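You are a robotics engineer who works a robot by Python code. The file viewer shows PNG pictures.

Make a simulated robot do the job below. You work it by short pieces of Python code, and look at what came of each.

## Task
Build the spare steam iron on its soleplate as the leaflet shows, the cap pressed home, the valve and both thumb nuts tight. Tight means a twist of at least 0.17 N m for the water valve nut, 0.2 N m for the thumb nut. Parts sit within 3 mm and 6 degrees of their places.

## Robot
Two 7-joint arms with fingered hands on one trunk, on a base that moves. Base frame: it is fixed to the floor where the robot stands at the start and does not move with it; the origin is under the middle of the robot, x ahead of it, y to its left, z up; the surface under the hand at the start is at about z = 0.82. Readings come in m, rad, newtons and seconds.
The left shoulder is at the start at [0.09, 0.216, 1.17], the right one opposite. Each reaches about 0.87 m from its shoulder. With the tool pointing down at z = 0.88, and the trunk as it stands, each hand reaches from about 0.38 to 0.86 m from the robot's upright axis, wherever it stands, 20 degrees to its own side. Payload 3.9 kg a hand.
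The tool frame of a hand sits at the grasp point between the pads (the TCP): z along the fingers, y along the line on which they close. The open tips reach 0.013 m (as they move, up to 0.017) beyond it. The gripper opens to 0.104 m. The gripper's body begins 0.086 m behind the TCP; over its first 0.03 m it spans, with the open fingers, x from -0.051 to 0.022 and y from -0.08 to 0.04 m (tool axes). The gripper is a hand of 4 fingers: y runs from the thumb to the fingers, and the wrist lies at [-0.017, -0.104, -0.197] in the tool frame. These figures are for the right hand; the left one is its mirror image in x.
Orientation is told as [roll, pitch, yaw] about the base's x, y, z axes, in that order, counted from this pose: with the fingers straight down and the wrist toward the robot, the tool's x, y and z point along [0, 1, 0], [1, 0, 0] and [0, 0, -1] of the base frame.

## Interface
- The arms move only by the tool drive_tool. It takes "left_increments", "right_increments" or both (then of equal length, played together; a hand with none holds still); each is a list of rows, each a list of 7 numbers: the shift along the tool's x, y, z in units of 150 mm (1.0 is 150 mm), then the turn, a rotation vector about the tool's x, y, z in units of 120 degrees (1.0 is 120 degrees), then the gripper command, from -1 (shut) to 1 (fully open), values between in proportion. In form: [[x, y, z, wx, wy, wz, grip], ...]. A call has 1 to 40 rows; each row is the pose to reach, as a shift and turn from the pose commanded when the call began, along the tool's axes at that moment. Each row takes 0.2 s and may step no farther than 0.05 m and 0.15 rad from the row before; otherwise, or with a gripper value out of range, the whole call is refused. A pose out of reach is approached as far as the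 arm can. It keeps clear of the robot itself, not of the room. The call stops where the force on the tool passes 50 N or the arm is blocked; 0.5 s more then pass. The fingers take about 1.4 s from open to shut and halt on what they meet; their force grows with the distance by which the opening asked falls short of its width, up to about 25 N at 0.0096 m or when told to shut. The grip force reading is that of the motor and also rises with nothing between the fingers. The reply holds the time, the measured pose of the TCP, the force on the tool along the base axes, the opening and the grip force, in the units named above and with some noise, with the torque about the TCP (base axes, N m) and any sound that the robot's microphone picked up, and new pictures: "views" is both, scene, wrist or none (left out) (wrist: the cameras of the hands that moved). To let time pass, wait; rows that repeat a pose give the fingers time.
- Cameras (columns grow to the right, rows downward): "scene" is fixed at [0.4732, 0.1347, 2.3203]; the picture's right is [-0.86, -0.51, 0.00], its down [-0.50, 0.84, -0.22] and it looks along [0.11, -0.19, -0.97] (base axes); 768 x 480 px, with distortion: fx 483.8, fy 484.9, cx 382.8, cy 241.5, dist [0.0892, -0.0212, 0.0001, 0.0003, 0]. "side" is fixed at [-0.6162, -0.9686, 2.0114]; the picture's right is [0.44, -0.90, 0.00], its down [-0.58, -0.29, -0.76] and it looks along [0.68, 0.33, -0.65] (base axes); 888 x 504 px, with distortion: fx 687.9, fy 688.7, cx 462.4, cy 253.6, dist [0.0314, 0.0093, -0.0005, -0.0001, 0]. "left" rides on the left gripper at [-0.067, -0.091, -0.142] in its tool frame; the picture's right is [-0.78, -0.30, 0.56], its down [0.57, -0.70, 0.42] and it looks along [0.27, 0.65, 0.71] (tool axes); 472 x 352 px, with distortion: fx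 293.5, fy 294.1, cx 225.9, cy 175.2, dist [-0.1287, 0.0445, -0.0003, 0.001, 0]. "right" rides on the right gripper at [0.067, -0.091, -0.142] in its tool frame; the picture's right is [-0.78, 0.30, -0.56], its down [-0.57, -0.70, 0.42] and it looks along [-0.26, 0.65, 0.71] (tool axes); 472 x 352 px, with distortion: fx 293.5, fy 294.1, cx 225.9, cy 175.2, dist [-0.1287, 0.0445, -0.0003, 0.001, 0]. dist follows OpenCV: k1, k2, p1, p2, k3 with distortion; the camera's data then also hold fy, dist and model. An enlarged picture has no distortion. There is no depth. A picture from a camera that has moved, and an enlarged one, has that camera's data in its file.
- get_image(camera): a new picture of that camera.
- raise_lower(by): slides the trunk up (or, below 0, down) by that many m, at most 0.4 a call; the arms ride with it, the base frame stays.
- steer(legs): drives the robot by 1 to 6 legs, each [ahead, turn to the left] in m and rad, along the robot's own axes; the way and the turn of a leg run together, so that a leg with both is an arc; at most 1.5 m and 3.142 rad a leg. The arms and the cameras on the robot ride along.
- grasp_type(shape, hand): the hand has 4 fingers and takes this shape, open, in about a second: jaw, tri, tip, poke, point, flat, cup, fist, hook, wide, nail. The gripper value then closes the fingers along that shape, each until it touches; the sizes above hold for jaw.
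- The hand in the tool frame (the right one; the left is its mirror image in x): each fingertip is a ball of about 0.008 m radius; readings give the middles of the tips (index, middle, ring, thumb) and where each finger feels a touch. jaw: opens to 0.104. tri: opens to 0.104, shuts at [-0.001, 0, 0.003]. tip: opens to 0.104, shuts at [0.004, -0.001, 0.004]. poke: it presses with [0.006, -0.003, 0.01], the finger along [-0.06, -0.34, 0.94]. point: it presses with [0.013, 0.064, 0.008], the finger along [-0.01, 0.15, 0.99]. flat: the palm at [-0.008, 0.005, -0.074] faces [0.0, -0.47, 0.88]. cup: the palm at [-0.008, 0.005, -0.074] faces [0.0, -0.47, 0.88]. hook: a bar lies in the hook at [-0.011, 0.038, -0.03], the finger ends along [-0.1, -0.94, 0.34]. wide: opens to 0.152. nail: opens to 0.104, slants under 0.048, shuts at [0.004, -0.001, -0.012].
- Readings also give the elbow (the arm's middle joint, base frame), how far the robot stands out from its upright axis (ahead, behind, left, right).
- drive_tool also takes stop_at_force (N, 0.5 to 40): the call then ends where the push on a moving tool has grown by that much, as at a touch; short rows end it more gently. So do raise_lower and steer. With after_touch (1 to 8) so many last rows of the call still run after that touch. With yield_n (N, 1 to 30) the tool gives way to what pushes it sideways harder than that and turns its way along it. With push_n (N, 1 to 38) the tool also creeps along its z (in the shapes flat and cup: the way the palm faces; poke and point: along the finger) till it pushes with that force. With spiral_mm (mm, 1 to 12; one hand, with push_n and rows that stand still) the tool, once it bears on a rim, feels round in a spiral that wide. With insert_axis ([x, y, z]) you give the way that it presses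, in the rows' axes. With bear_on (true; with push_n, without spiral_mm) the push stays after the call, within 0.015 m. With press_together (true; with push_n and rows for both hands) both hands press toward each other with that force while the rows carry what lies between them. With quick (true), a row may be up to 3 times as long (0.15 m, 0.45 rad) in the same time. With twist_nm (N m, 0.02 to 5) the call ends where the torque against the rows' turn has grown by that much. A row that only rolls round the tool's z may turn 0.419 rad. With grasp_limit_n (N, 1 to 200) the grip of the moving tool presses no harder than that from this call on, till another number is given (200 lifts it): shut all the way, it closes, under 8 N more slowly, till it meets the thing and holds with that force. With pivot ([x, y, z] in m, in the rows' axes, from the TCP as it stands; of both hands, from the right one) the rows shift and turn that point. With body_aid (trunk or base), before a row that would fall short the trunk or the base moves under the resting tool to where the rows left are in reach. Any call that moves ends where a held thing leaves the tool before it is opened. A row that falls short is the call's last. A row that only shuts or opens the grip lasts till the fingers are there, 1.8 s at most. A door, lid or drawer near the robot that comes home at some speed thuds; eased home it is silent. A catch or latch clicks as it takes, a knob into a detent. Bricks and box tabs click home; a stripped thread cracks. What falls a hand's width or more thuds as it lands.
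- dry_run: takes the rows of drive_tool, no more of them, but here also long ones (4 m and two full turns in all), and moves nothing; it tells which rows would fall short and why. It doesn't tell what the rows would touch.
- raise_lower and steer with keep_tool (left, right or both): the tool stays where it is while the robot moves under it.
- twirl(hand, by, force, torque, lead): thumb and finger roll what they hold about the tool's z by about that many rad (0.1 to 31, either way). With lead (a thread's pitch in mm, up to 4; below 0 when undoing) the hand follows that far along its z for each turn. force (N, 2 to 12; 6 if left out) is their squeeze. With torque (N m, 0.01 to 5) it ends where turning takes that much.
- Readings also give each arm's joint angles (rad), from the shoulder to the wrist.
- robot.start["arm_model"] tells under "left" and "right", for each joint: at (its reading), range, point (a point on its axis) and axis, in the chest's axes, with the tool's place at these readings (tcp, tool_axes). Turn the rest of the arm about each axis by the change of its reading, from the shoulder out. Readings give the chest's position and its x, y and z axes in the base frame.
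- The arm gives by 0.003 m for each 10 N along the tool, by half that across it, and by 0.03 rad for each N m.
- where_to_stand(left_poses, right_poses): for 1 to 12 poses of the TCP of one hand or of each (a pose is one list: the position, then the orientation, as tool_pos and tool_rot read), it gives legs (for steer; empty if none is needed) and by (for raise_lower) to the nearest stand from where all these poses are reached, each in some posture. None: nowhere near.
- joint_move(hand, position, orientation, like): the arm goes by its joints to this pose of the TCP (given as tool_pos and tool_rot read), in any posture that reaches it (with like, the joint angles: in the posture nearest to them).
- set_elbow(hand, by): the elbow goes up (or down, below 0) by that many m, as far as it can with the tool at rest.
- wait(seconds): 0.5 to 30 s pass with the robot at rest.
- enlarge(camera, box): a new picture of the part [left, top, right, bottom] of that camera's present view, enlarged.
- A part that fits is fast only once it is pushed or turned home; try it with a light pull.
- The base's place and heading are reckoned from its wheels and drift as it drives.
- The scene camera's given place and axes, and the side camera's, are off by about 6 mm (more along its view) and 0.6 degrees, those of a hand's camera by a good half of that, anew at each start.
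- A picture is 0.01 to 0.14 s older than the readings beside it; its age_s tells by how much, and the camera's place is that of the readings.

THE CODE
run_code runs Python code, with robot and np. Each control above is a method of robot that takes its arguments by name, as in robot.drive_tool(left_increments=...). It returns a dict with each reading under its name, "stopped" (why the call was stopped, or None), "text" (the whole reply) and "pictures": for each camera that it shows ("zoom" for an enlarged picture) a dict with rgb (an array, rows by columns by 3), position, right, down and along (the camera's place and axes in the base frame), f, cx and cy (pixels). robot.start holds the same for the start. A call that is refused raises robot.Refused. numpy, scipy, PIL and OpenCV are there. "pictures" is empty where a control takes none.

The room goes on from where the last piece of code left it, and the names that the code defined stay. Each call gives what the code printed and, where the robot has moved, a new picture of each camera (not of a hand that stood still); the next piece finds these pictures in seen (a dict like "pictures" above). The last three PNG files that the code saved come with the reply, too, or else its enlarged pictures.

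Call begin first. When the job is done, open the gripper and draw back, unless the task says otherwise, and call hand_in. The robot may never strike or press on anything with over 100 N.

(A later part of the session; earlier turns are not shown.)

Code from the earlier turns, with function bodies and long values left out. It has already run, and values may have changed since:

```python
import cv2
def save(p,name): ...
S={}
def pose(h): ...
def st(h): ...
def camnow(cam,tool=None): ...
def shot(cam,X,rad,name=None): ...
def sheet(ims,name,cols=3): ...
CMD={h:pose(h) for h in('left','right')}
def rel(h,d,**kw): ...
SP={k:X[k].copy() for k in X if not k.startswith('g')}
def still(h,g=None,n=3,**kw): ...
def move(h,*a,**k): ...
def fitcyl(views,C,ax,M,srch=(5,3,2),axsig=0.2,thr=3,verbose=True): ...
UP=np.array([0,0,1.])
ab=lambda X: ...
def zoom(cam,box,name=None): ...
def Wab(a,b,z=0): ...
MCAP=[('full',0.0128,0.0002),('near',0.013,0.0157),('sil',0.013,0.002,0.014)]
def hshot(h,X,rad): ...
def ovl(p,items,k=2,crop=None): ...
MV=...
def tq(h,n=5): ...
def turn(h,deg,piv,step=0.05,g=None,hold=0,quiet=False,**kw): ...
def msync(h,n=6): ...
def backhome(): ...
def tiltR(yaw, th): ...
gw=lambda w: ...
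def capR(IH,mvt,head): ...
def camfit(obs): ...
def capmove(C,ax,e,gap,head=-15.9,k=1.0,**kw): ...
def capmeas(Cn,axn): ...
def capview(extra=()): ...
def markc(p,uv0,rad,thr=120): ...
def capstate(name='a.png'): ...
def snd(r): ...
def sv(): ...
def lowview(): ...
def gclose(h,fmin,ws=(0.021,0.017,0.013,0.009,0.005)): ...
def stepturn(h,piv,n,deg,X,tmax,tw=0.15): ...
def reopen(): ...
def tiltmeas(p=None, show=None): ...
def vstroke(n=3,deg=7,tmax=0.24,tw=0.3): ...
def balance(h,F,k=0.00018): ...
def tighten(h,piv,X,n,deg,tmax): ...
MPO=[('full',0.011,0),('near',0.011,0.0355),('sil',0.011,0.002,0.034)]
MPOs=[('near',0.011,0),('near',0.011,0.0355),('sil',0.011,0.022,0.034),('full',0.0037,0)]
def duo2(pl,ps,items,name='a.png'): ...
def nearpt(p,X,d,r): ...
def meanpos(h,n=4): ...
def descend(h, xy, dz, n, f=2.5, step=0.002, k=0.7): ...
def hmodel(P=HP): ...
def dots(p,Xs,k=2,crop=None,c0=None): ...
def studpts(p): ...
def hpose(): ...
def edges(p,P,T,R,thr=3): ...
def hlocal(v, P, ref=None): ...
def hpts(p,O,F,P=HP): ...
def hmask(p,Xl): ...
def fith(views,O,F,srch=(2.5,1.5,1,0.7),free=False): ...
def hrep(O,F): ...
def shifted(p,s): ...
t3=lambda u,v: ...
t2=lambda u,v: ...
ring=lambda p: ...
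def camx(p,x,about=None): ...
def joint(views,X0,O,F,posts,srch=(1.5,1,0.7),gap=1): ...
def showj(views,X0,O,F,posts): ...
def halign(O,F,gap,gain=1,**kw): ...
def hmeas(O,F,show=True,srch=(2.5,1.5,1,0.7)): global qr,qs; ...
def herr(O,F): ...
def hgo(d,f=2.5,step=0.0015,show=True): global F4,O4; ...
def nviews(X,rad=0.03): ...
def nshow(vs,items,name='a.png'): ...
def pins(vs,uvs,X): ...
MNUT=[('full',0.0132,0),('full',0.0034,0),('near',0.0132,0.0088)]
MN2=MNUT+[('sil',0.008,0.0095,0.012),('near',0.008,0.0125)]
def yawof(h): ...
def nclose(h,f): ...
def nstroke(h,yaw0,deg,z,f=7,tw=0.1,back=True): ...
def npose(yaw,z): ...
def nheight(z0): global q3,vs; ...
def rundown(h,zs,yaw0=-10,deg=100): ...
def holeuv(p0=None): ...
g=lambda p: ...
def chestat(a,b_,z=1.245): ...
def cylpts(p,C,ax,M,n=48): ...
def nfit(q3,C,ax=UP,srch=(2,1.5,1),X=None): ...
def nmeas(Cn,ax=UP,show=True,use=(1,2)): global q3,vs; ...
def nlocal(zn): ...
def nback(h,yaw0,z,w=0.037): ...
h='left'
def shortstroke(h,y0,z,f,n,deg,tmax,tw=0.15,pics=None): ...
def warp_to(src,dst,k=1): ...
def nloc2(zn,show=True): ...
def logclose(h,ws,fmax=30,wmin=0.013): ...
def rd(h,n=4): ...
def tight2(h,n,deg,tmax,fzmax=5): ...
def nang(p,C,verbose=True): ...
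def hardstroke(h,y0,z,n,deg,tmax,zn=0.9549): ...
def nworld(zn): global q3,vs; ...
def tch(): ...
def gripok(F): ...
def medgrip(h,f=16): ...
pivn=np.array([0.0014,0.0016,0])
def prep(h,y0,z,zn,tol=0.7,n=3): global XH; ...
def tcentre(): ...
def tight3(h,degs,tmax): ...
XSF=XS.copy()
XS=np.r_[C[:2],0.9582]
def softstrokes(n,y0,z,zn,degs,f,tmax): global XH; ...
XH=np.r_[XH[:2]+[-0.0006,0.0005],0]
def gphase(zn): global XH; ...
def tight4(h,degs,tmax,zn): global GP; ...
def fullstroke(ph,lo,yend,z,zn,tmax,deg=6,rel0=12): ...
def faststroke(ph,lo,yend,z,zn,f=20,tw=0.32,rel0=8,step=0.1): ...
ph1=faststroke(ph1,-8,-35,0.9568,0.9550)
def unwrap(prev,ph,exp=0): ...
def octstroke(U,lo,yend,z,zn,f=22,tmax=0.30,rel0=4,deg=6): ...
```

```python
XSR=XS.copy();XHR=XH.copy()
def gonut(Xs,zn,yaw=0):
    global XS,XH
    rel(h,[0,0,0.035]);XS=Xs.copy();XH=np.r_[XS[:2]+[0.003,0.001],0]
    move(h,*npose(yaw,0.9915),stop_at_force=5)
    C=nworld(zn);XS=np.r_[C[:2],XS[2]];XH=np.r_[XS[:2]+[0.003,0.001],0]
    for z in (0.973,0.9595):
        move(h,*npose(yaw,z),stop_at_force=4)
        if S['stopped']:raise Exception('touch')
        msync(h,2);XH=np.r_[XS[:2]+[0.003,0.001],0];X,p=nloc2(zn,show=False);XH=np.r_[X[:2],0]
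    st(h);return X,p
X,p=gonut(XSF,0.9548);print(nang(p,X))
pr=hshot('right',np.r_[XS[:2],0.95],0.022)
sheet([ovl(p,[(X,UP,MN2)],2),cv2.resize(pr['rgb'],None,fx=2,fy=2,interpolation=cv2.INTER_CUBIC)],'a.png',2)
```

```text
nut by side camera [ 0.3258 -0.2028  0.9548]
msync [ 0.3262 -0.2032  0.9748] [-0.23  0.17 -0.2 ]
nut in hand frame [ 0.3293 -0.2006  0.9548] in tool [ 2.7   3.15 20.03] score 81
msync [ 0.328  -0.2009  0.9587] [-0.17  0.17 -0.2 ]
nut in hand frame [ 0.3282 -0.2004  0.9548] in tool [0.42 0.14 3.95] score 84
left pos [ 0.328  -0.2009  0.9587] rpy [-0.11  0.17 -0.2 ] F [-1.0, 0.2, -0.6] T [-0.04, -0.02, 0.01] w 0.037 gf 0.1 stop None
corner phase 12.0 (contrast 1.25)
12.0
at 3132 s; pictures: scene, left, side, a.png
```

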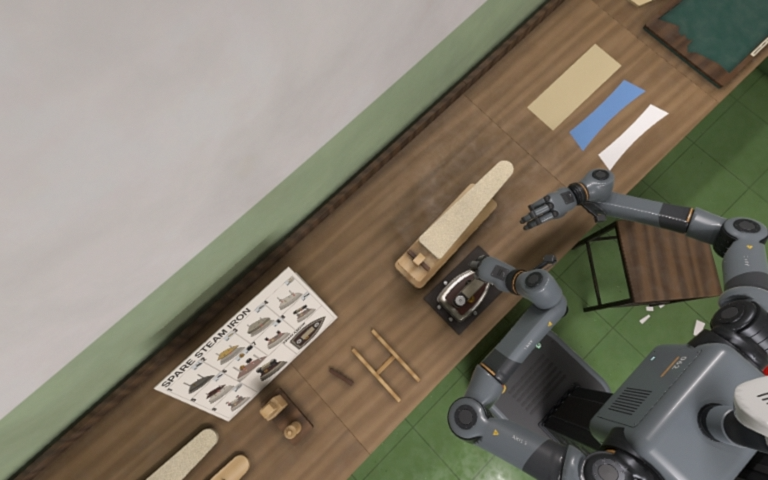

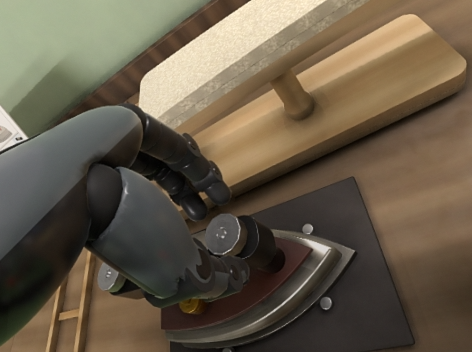

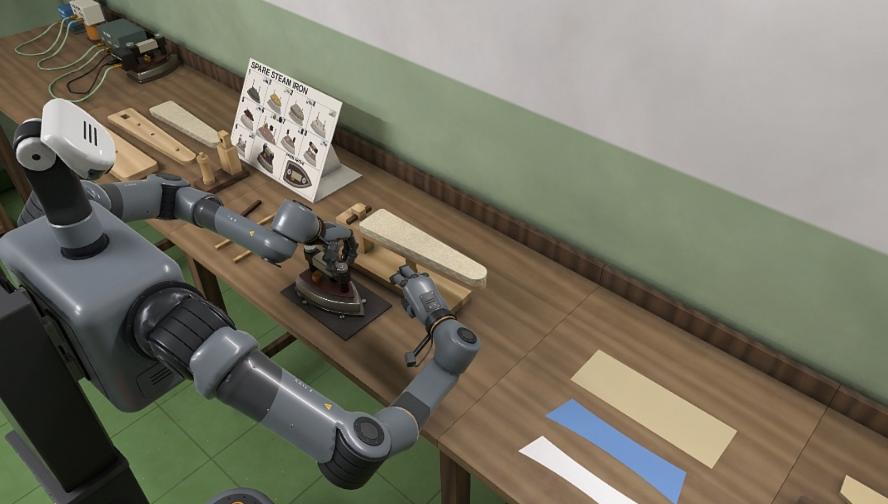

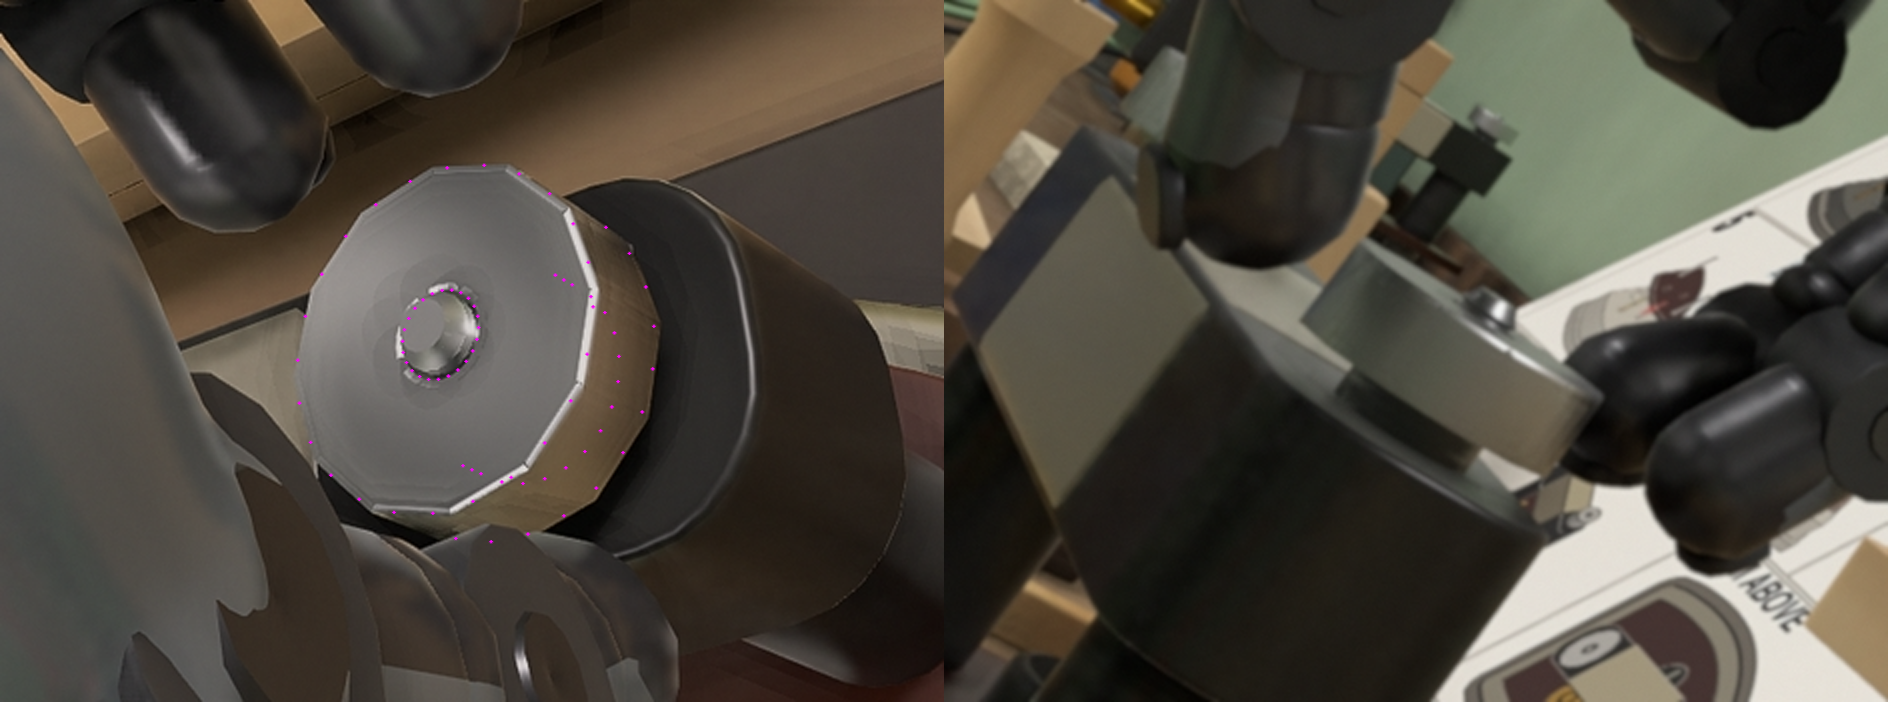

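```python
U2=octstroke(12.0,-25,-44,0.9570,0.9548,tmax=0.31)
```

```text
start yaw 8.0
nut in hand frame [ 0.3287 -0.1996  0.9548] in tool [2.2  2.23 2.2 ] score 75
  err mm [0.5 0.9] z read 0.9551
nut in hand frame [ 0.3285 -0.1993  0.9548] in tool [1.86 1.59 2.2 ] score 77
  err mm [-0.1  0.5] z read 0.9567
corner phase 12.8 (contrast 1.15)
 pre w 0.0201 gf 7.8 Tz 0.0 [ 0.4 -1.7  0.1] [[-6, 12, 4], [7, 11, 3], None, [0, -11, 2]]
 full w 0.0174 gf 22.3 Tz -0.02 [[-4, 14, 4], [8, 10, 3], None, [0, -12, 2]]
  yaw 2.1 t 0.083 (first 0.09) Ftool [-0.5 -3.4  0.1] w 0.0169 gf 22 [[-5, 13, 3], [8, 11, 3], None, [-1, -12, 2]]  turned 1.5 rel 9.2 nut [1.1 1.8]
  yaw -3.5 t 0.168 (first 0.16) Ftool [-0.1 -1.5  0. ] w 0.0162 gf 22 [[-5, 13, 5], [7, 11, 3], None, [0, -11, 4]]  turned 2.2 rel 14.0 nut [0.7 2.1]
  yaw -9.4 t 0.228 (first 0.19) Ftool [ 0.4 -3.3 -0.4] w 0.0162 gf 22 [[-5, 13, 3], [7, 11, 3], None, [2, -12, 3]]  turned 8.0 rel 14.2 nut [0.7 2. ]
  yaw -15.7 t 0.208 (first 0.26) Ftool [-1.  -2.7  0.4] w 0.0166 gf 22 [[-4, 14, 4], [7, 11, 3], None, [0, -11, 3]]  turned 11.8 rel 16.7 nut [0.3 2.2]
  yaw -21.6 t 0.247 (first 0.26) Ftool [ 0.2 -4.4 -0.7] w 0.0166 gf 22 [[-6, 14, 4], [8, 11, 3], None, [1, -11, 2]]  turned 16.5 rel 17.8 nut [0.2 2.2]
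  yaw -27.5 t 0.252 (first 0.26) Ftool [-0.3 -1.3  0. ] w 0.0166 gf 22 [[-6, 14, 4], [8, 12, 4], None, [2, -11, 2]]  turned 18.2 rel 22.0 nut [-0.1  3.1]
  yaw -33.5 t 0.269 (first 0.27) Ftool [-0.8 -1.9  0.1] w 0.0162 gf 22 [[-6, 14, 4], [7, 13, 4], None, [1, -11, 2]]  turned 27.8 rel 18.5 nut [-0.1  2.6]
  yaw -39.5 t 0.249 (first 0.28) Ftool [-0.2 -1.1 -0.2] w 0.0174 gf 21 [[-6, 13, 4], [7, 13, 4], None, [2, -10, 2]]  turned 33.5 rel 18.8 nut [-0.1  2.9]
  yaw -45.6 t 0.109 (first 0.32) Ftool [ 3.1  0.3 -0.4] w 0.0154 gf 21 [[-6, 14, 5], [6, 10, 4], None, [5, -9, 2]]  turned 35.2 rel 23.1 nut [-1.5  2.2]
nut in hand frame [ 0.3274 -0.2004  0.9548] in tool [0.86 0.35 2.7 ] score 76
corner phase 7.8 (contrast 1.21)
nut turned cw 35.0 U -22.25
at 3166 s; pictures: scene, left, side, a.png
```

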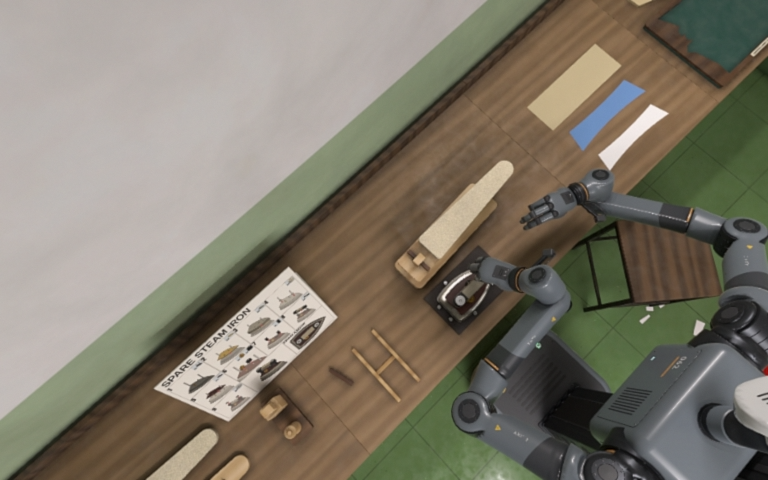

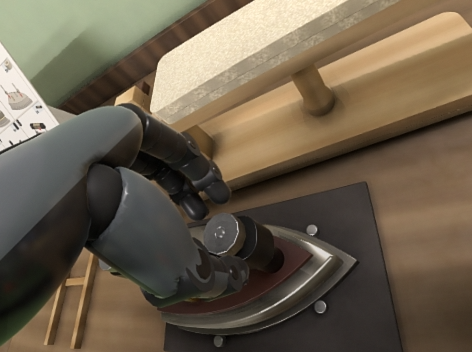

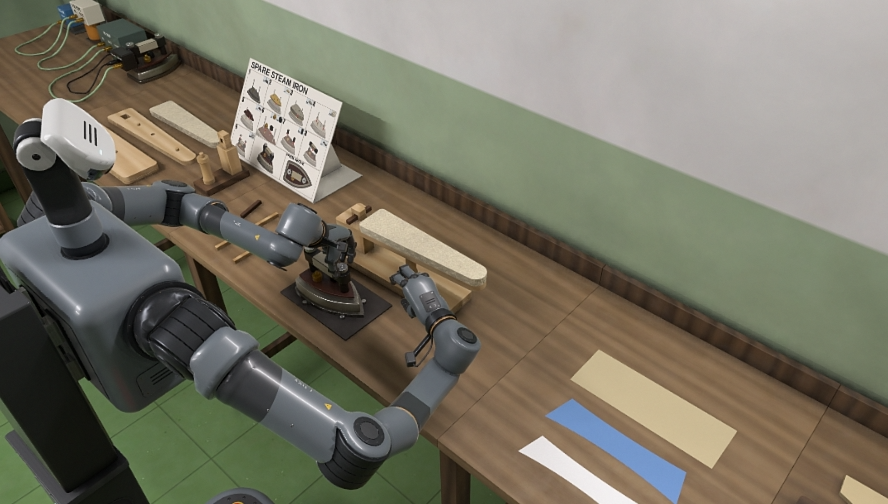

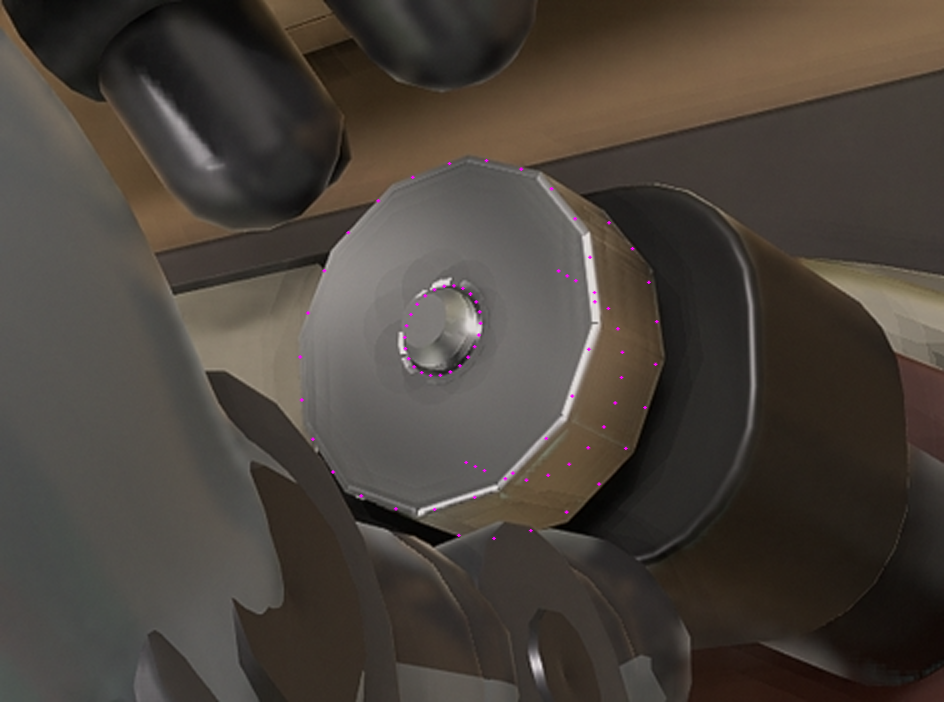

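```python
rel(h,[0,0,0.05]);st(h)
move(h,Wab(0.0,-0.01,1.05),tiltR(-10,0),stop_at_force=6);st(h)
print({k:np.round(v,4) for k,v in SP.items()})
Xc=Wab(0.06,0,0.88)
a=shot('side',Xc,0.09);c=hshot('right',Wab(0.06,0,0.89),0.06);d=hshot('left',Xc,0.1)
save(cv2.resize(a['rgb'],None,fx=2,fy=2,interpolation=cv2.INTER_CUBIC),'a.png');sheet([cv2.resize(q['rgb'],None,fx=2,fy=2,interpolation=cv2.INTER_CUBIC) for q in(c,d)],'b.png',2)
```

```text
left pos [ 0.3286 -0.2004  1.0085] rpy [-0.23  0.06  7.53] F [0.1, -1.1, -0.1] T [0.02, -0.02, -0.01] w 0.038 gf 0.0 stop None
off by [ 3.2434 -2.4899  2.4   ]
left pos [ 0.3473 -0.0945  1.0524] rpy [  0.11  -0.11 -10.28] F [0.6, 0.0, 0.2] T [-0.04, 0.02, 0.0] w 0.038 gf 0.0 stop None
{'F': array([ 0.3259, -0.2027,  0.9585]), 'P': array([ 0.347 , -0.1587,  0.8919]), 'R': array([ 0.3537, -0.0947,  0.9582]), 'V': array([ 0.3265, -0.1228,  0.8933]), 'fL': array([ 0.3517, -0.2337,  0.8345]), 'fR': array([ 0.2851, -0.2152,  0.834 ]), 'mL': array([ 0.407 , -0.1399,  0.8345]), 'mR': array([ 0.2864, -0.106 ,  0.8343]), 'rL': array([ 0.3888, -0.0655,  0.8341]), 'rR': array([ 0.3407, -0.052 ,  0.8343])}
at 3172 s; pictures: scene, left, side, a.png, b.png
```

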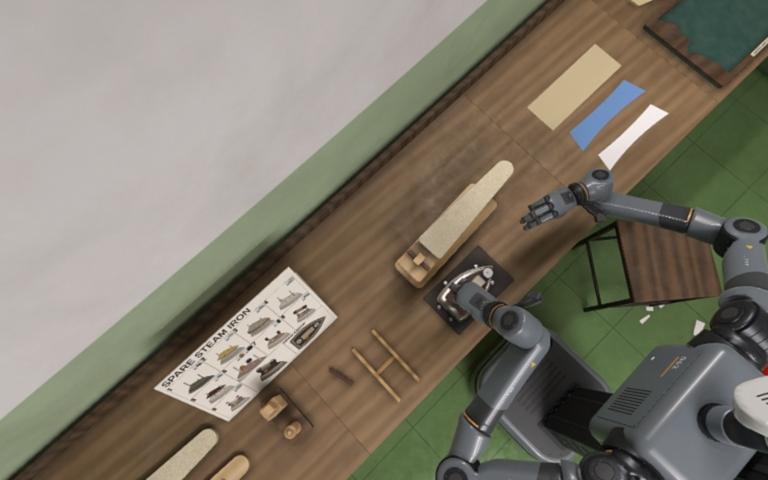

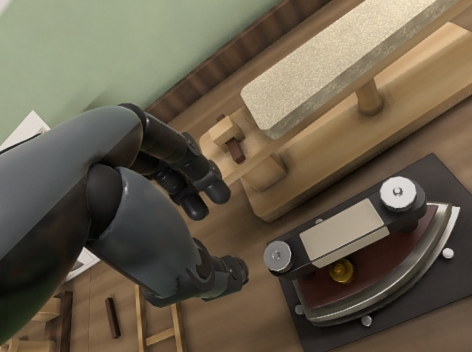

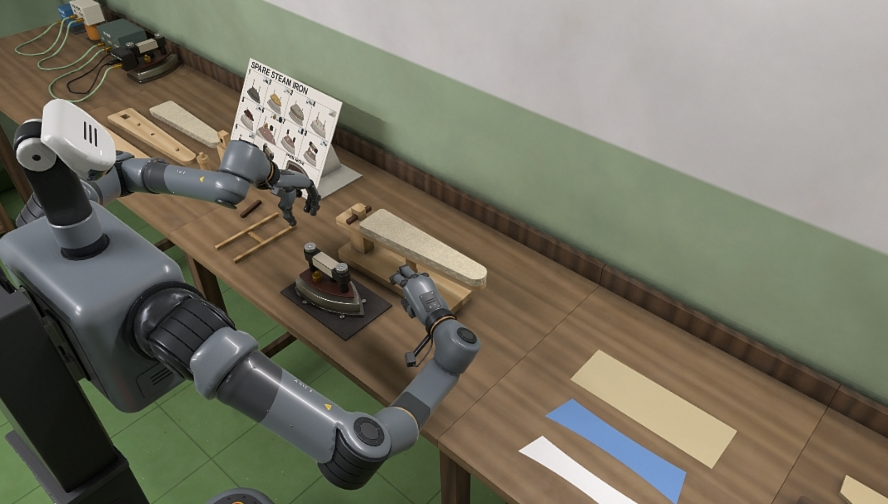

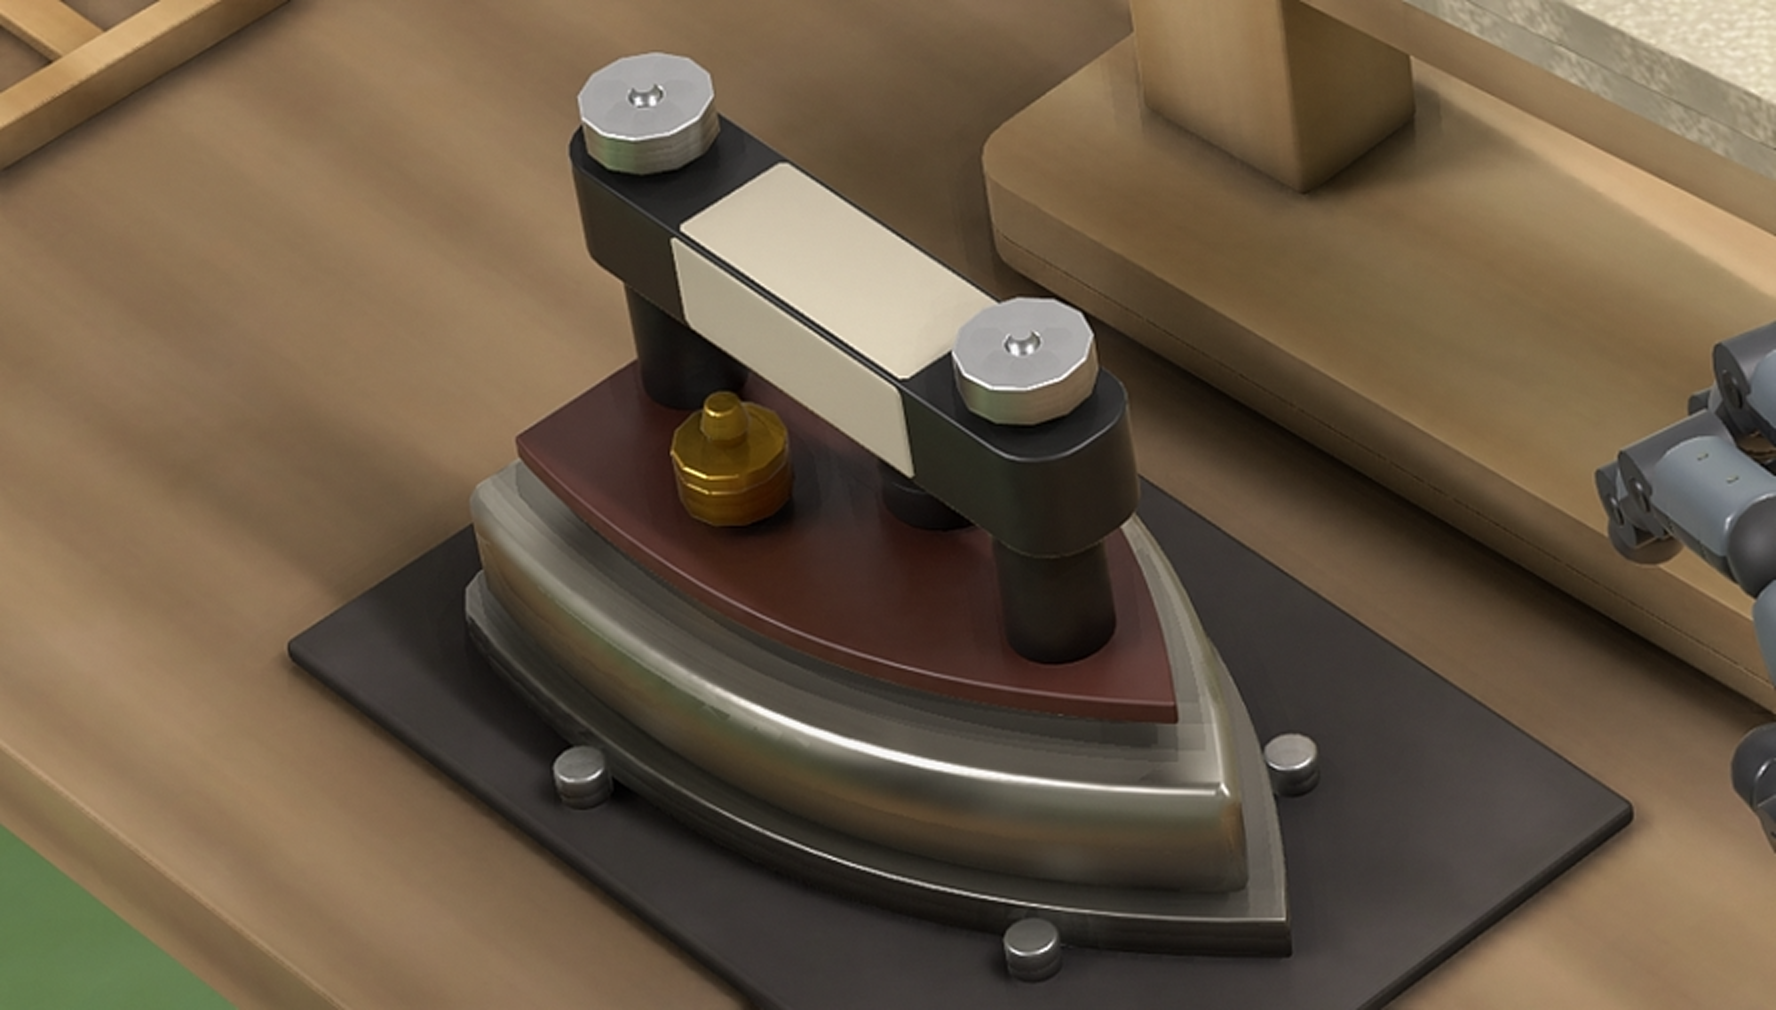

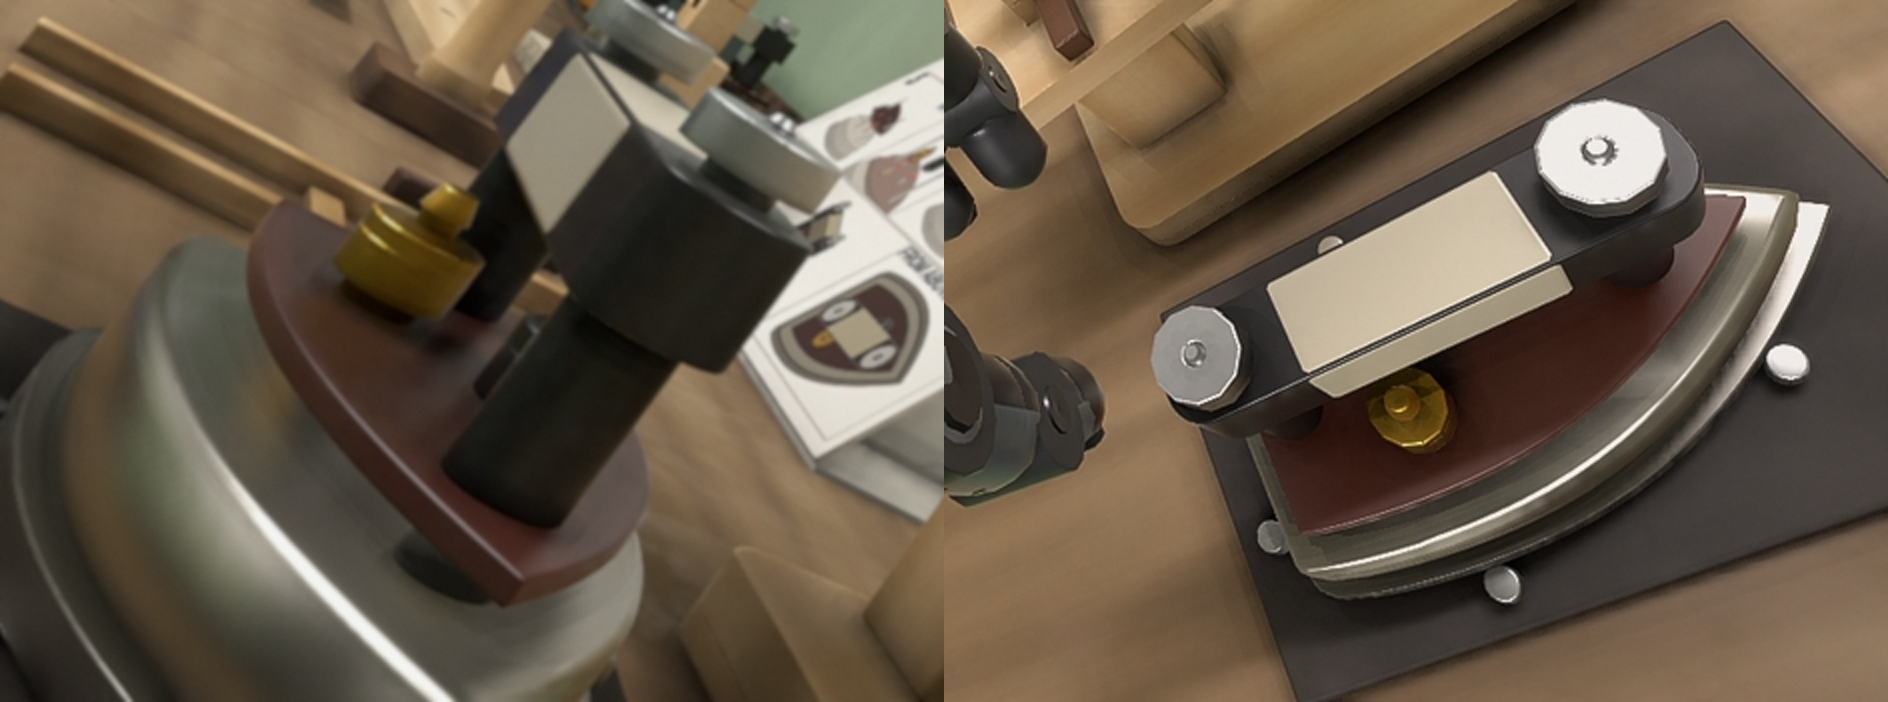

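```python
c=camnow('right');print('cam ab',ab(c['position']),c['position'])
P,R=CMD['right'];print('wrist',ab(P+R@np.array([-0.017,-0.104,-0.197])),(P+R@np.array([-0.017,-0.104,-0.197]))[2], 'tips z',[(P+R@np.array(t))[2].round(3) for t in S['right_fingertips']],S['right_elbow'])
lf=zoom('side',[215,50,375,205]);save(cv2.resize(lf['rgb'],None,fx=1.5,fy=1.5,interpolation=cv2.INTER_CUBIC),'c.png')
lf2=zoom('scene',[150,260,345,425]);save(cv2.resize(lf2['rgb'],None,fx=2,fy=2,interpolation=cv2.INTER_CUBIC),'b.png')
```

```text
cam ab [ 0.4288 -0.0944] [ 0.1476 -0.4825  0.9773]
wrist [ 0.5028 -0.031 ] 0.999918037885134 tips z [np.float64(0.996), np.float64(0.996), np.float64(1.002), np.float64(0.953)] [np.float64(-0.1455), np.float64(-0.55883), np.float64(1.0949)]
at 3172 s; pictures: c.png, b.png
```

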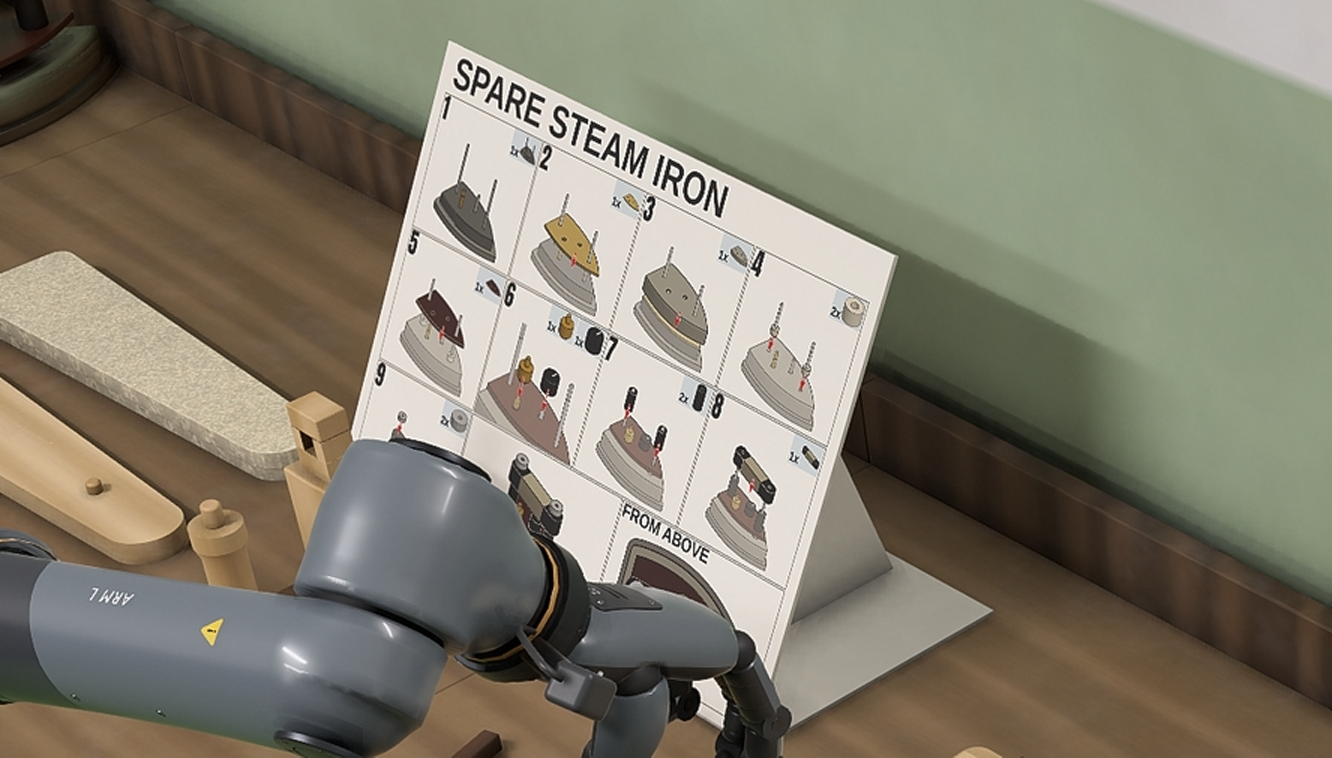

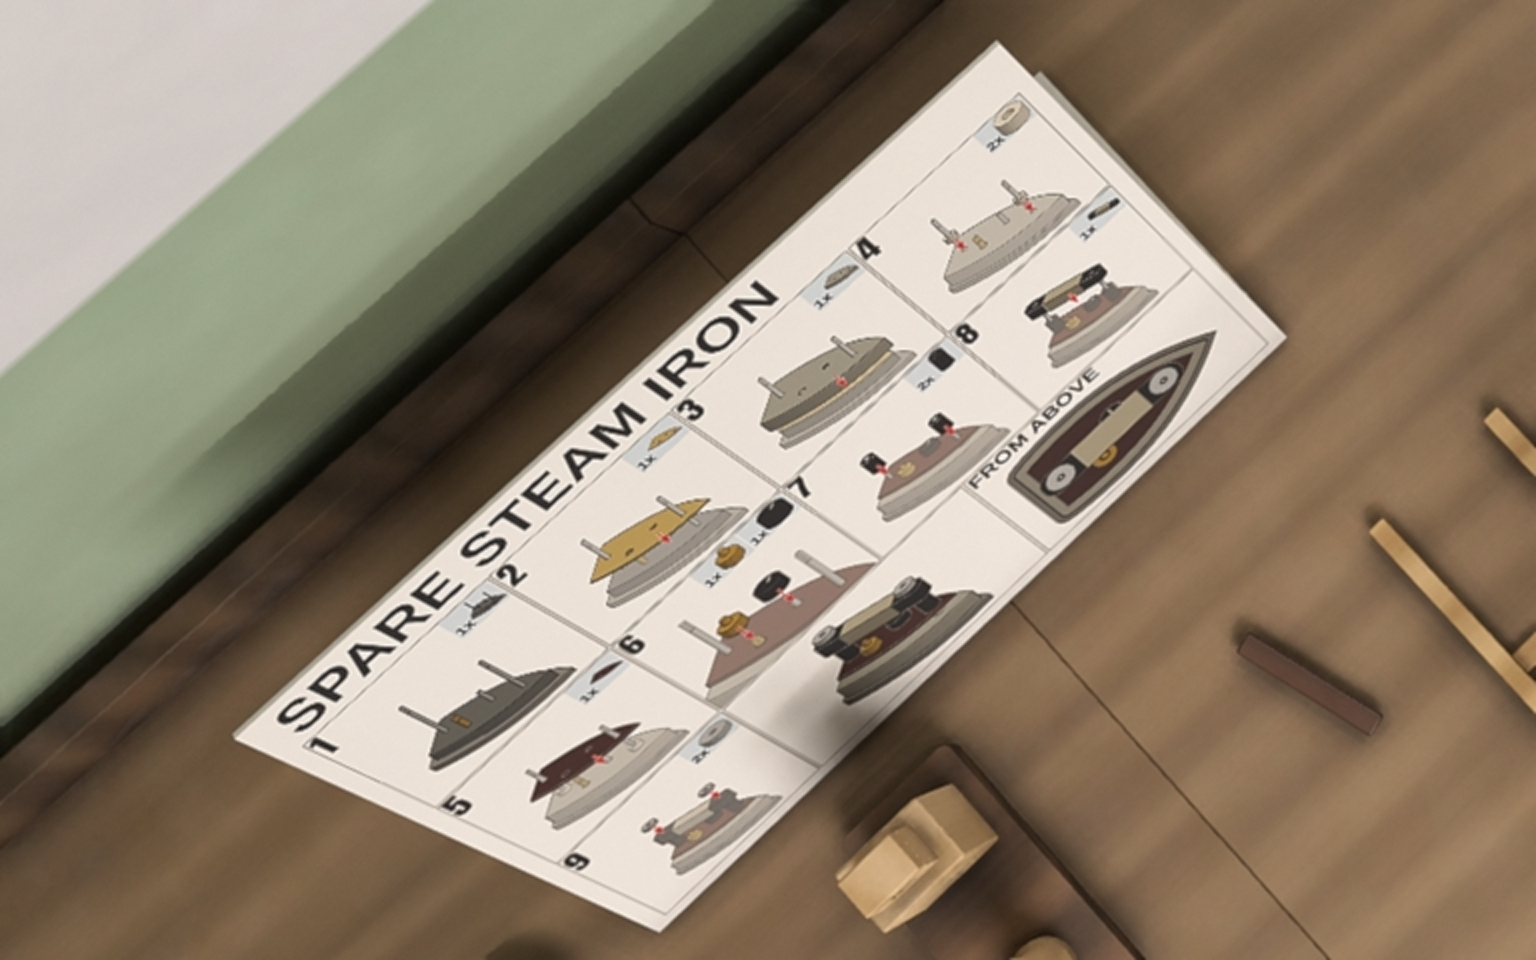

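```python
P,R=CMD['right']
P2=Wab(0.27,-0.04,0.92);R2=tiltR(44,56)
print(ab(P2+R2@np.array([0.067,-0.091,-0.142])),(P2+R2@np.array([0.067,-0.091,-0.142]))[2],(P2+R2@np.array([-0.017,-0.104,-0.197]))[2],[(P2+R2@np.array(t))[2].round(3) for t in S['right_fingertips']],[ab(P2+R2@np.array(t)).round(3) for t in S['right_fingertips']])
move('right',P2,R2,check=True,stop_at_force=5);st('right');msync('right',2)
c=hshot('right',Wab(0.05,0,0.89),0.045);save(cv2.resize(c['rgb'],None,fx=3,fy=3,interpolation=cv2.INTER_CUBIC),'a.png')
```

```text
[ 0.3815 -0.1832] 0.9239629731903373 0.9439410944380129 [np.float64(0.939), np.float64(0.939), np.float64(0.945), np.float64(0.896)] [array([ 0.25 , -0.039]), array([ 0.261, -0.021]), array([ 0.327, -0.039]), array([ 0.281, -0.047])]
right pos [ 0.2417 -0.3455  0.92  ] rpy [  0.11 -55.98  43.86] F [0.9, 0.1, -0.5] T [0.01, -0.01, 0.0] w 0.0333 gf 0.0 stop None
msync [ 0.2417 -0.3455  0.92  ] [  0.11 -56.04  43.97]
at 3177 s; pictures: scene, right, side, a.png
```

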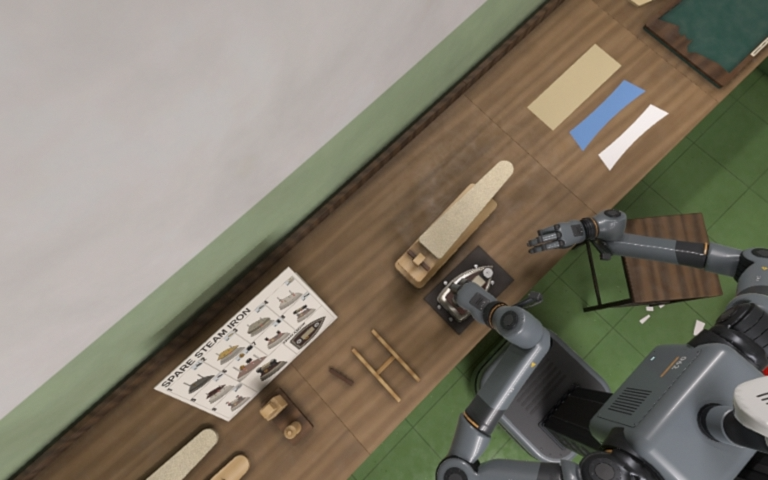

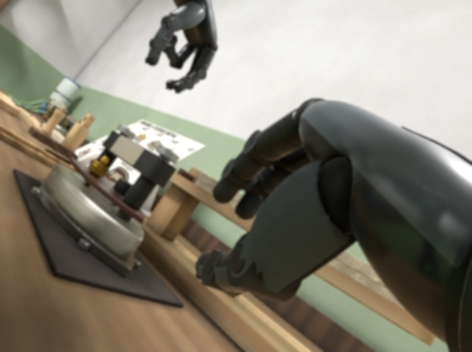

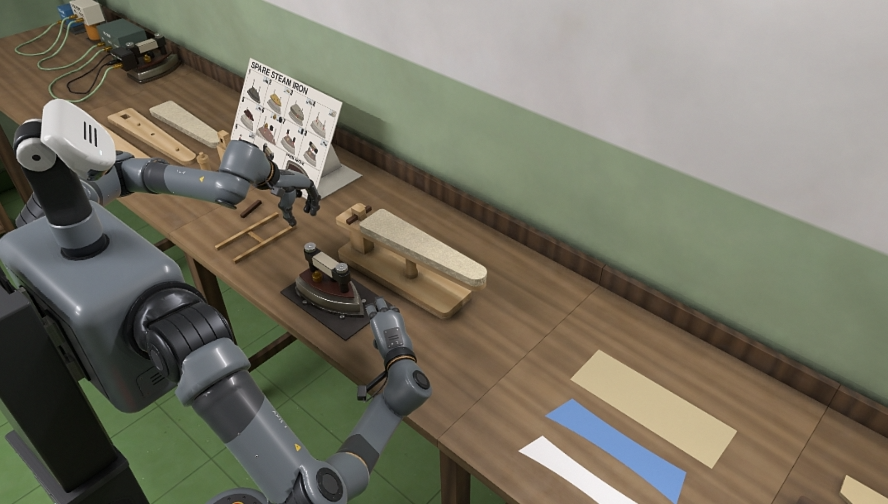

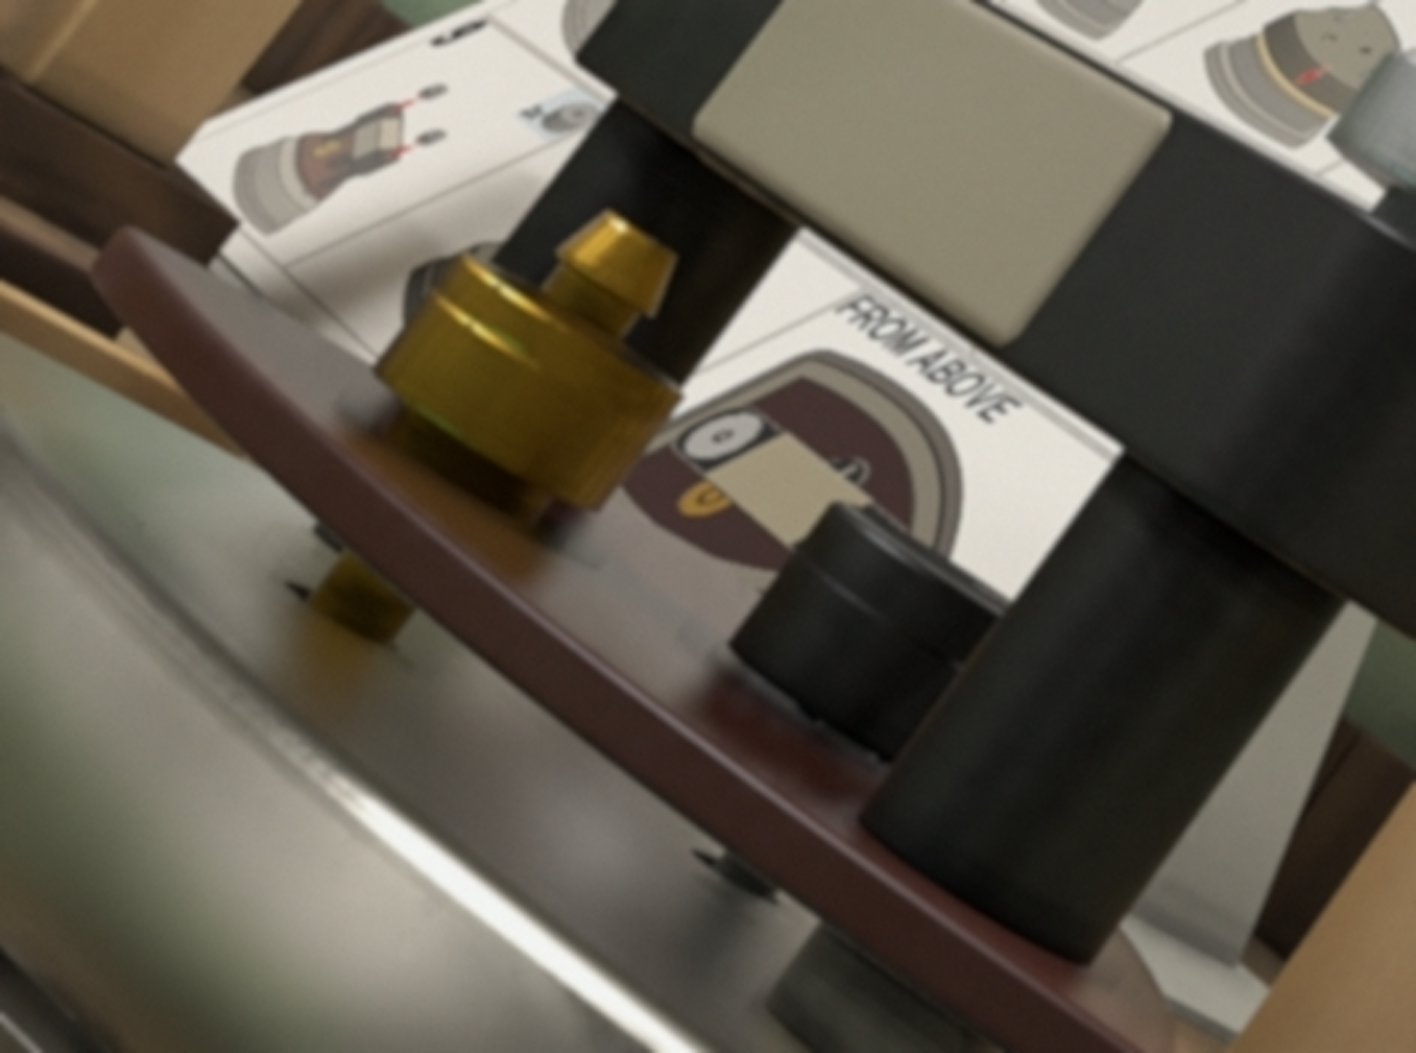

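```python
print(MCAP,MV,MPO,MPOs)
c=hshot('right',Wab(0.06,0,0.91),0.065)
Fn=np.array([0.3259,-0.2027,0.9547]);Rn=np.array([0.3537,-0.0947,0.9549])
# shift of this camera from the two thumb nuts
def shift_for(p,X,M,srch=(4,2,1)):
    C,_=fitcyl([p],X,UP,M,srch=srch,axsig=0.0001,verbose=False);d=C-p['position'];d/=np.linalg.norm(d);e=X-p['position'];return e-d*(e@d)
s1=shift_for(c,Fn,MNUT);s2=shift_for(c,Rn,MNUT);print(s1*1000,s2*1000)
cs=shifted(c,(s1+s2)/2)
ua=(Fn-Rn);ua[2]=0;ua/=np.linalg.norm(ua);ub=np.array([-ua[1],ua[0],0])
old_R=np.array([0.3544,-0.0939,0]);old_F=np.array([0.3237,-0.2010,0]);oa=(old_F-old_R)/np.linalg.norm(old_F-old_R);ob=np.array([-oa[1],oa[0],0])
def now(Xo,z):d=np.r_[Xo[:2],0]-old_R;X=Rn+ua*(d@oa)+ub*(d@ob);X[2]=z;return X
Cc=now(SP['P'],0.8986);print(Cc,ab(Cc))
s3=shift_for(cs,Cc,MCAP,srch=(2,1,0.7));print('cap: model minus seen, mm',(s3*1000).round(2))
save(ovl(cs,[(Cc,UP,MCAP),(Fn,UP,MN2),(Rn,UP,MN2)],3),'a.png')
```

```text
[('full', 0.0128, 0.0002), ('near', 0.013, 0.0157), ('sil', 0.013, 0.002, 0.014)] [('full', 0.003, 0), ('full', 0.0108, 0.0103), ('near', 0.0106, 0.0233), ('sil', 0.0107, 0.016, 0.022), ('near', 0.0069, 0.027), ('sil', 0.0041, 0.0045, 0.0055)] [('full', 0.011, 0), ('near', 0.011, 0.0355), ('sil', 0.011, 0.002, 0.034)] [('near', 0.011, 0), ('near', 0.011, 0.0355), ('sil', 0.011, 0.022, 0.034), ('full', 0.0037, 0)]
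[-0.0628  0.1513 -0.4705] [ 0.6202 -0.5881  0.4459]
[ 0.348  -0.1597  0.8986] [0.0641 0.012 ]
cap: model minus seen, mm [-0.58  0.61 -0.21]
at 3177 s; pictures: a.png
```

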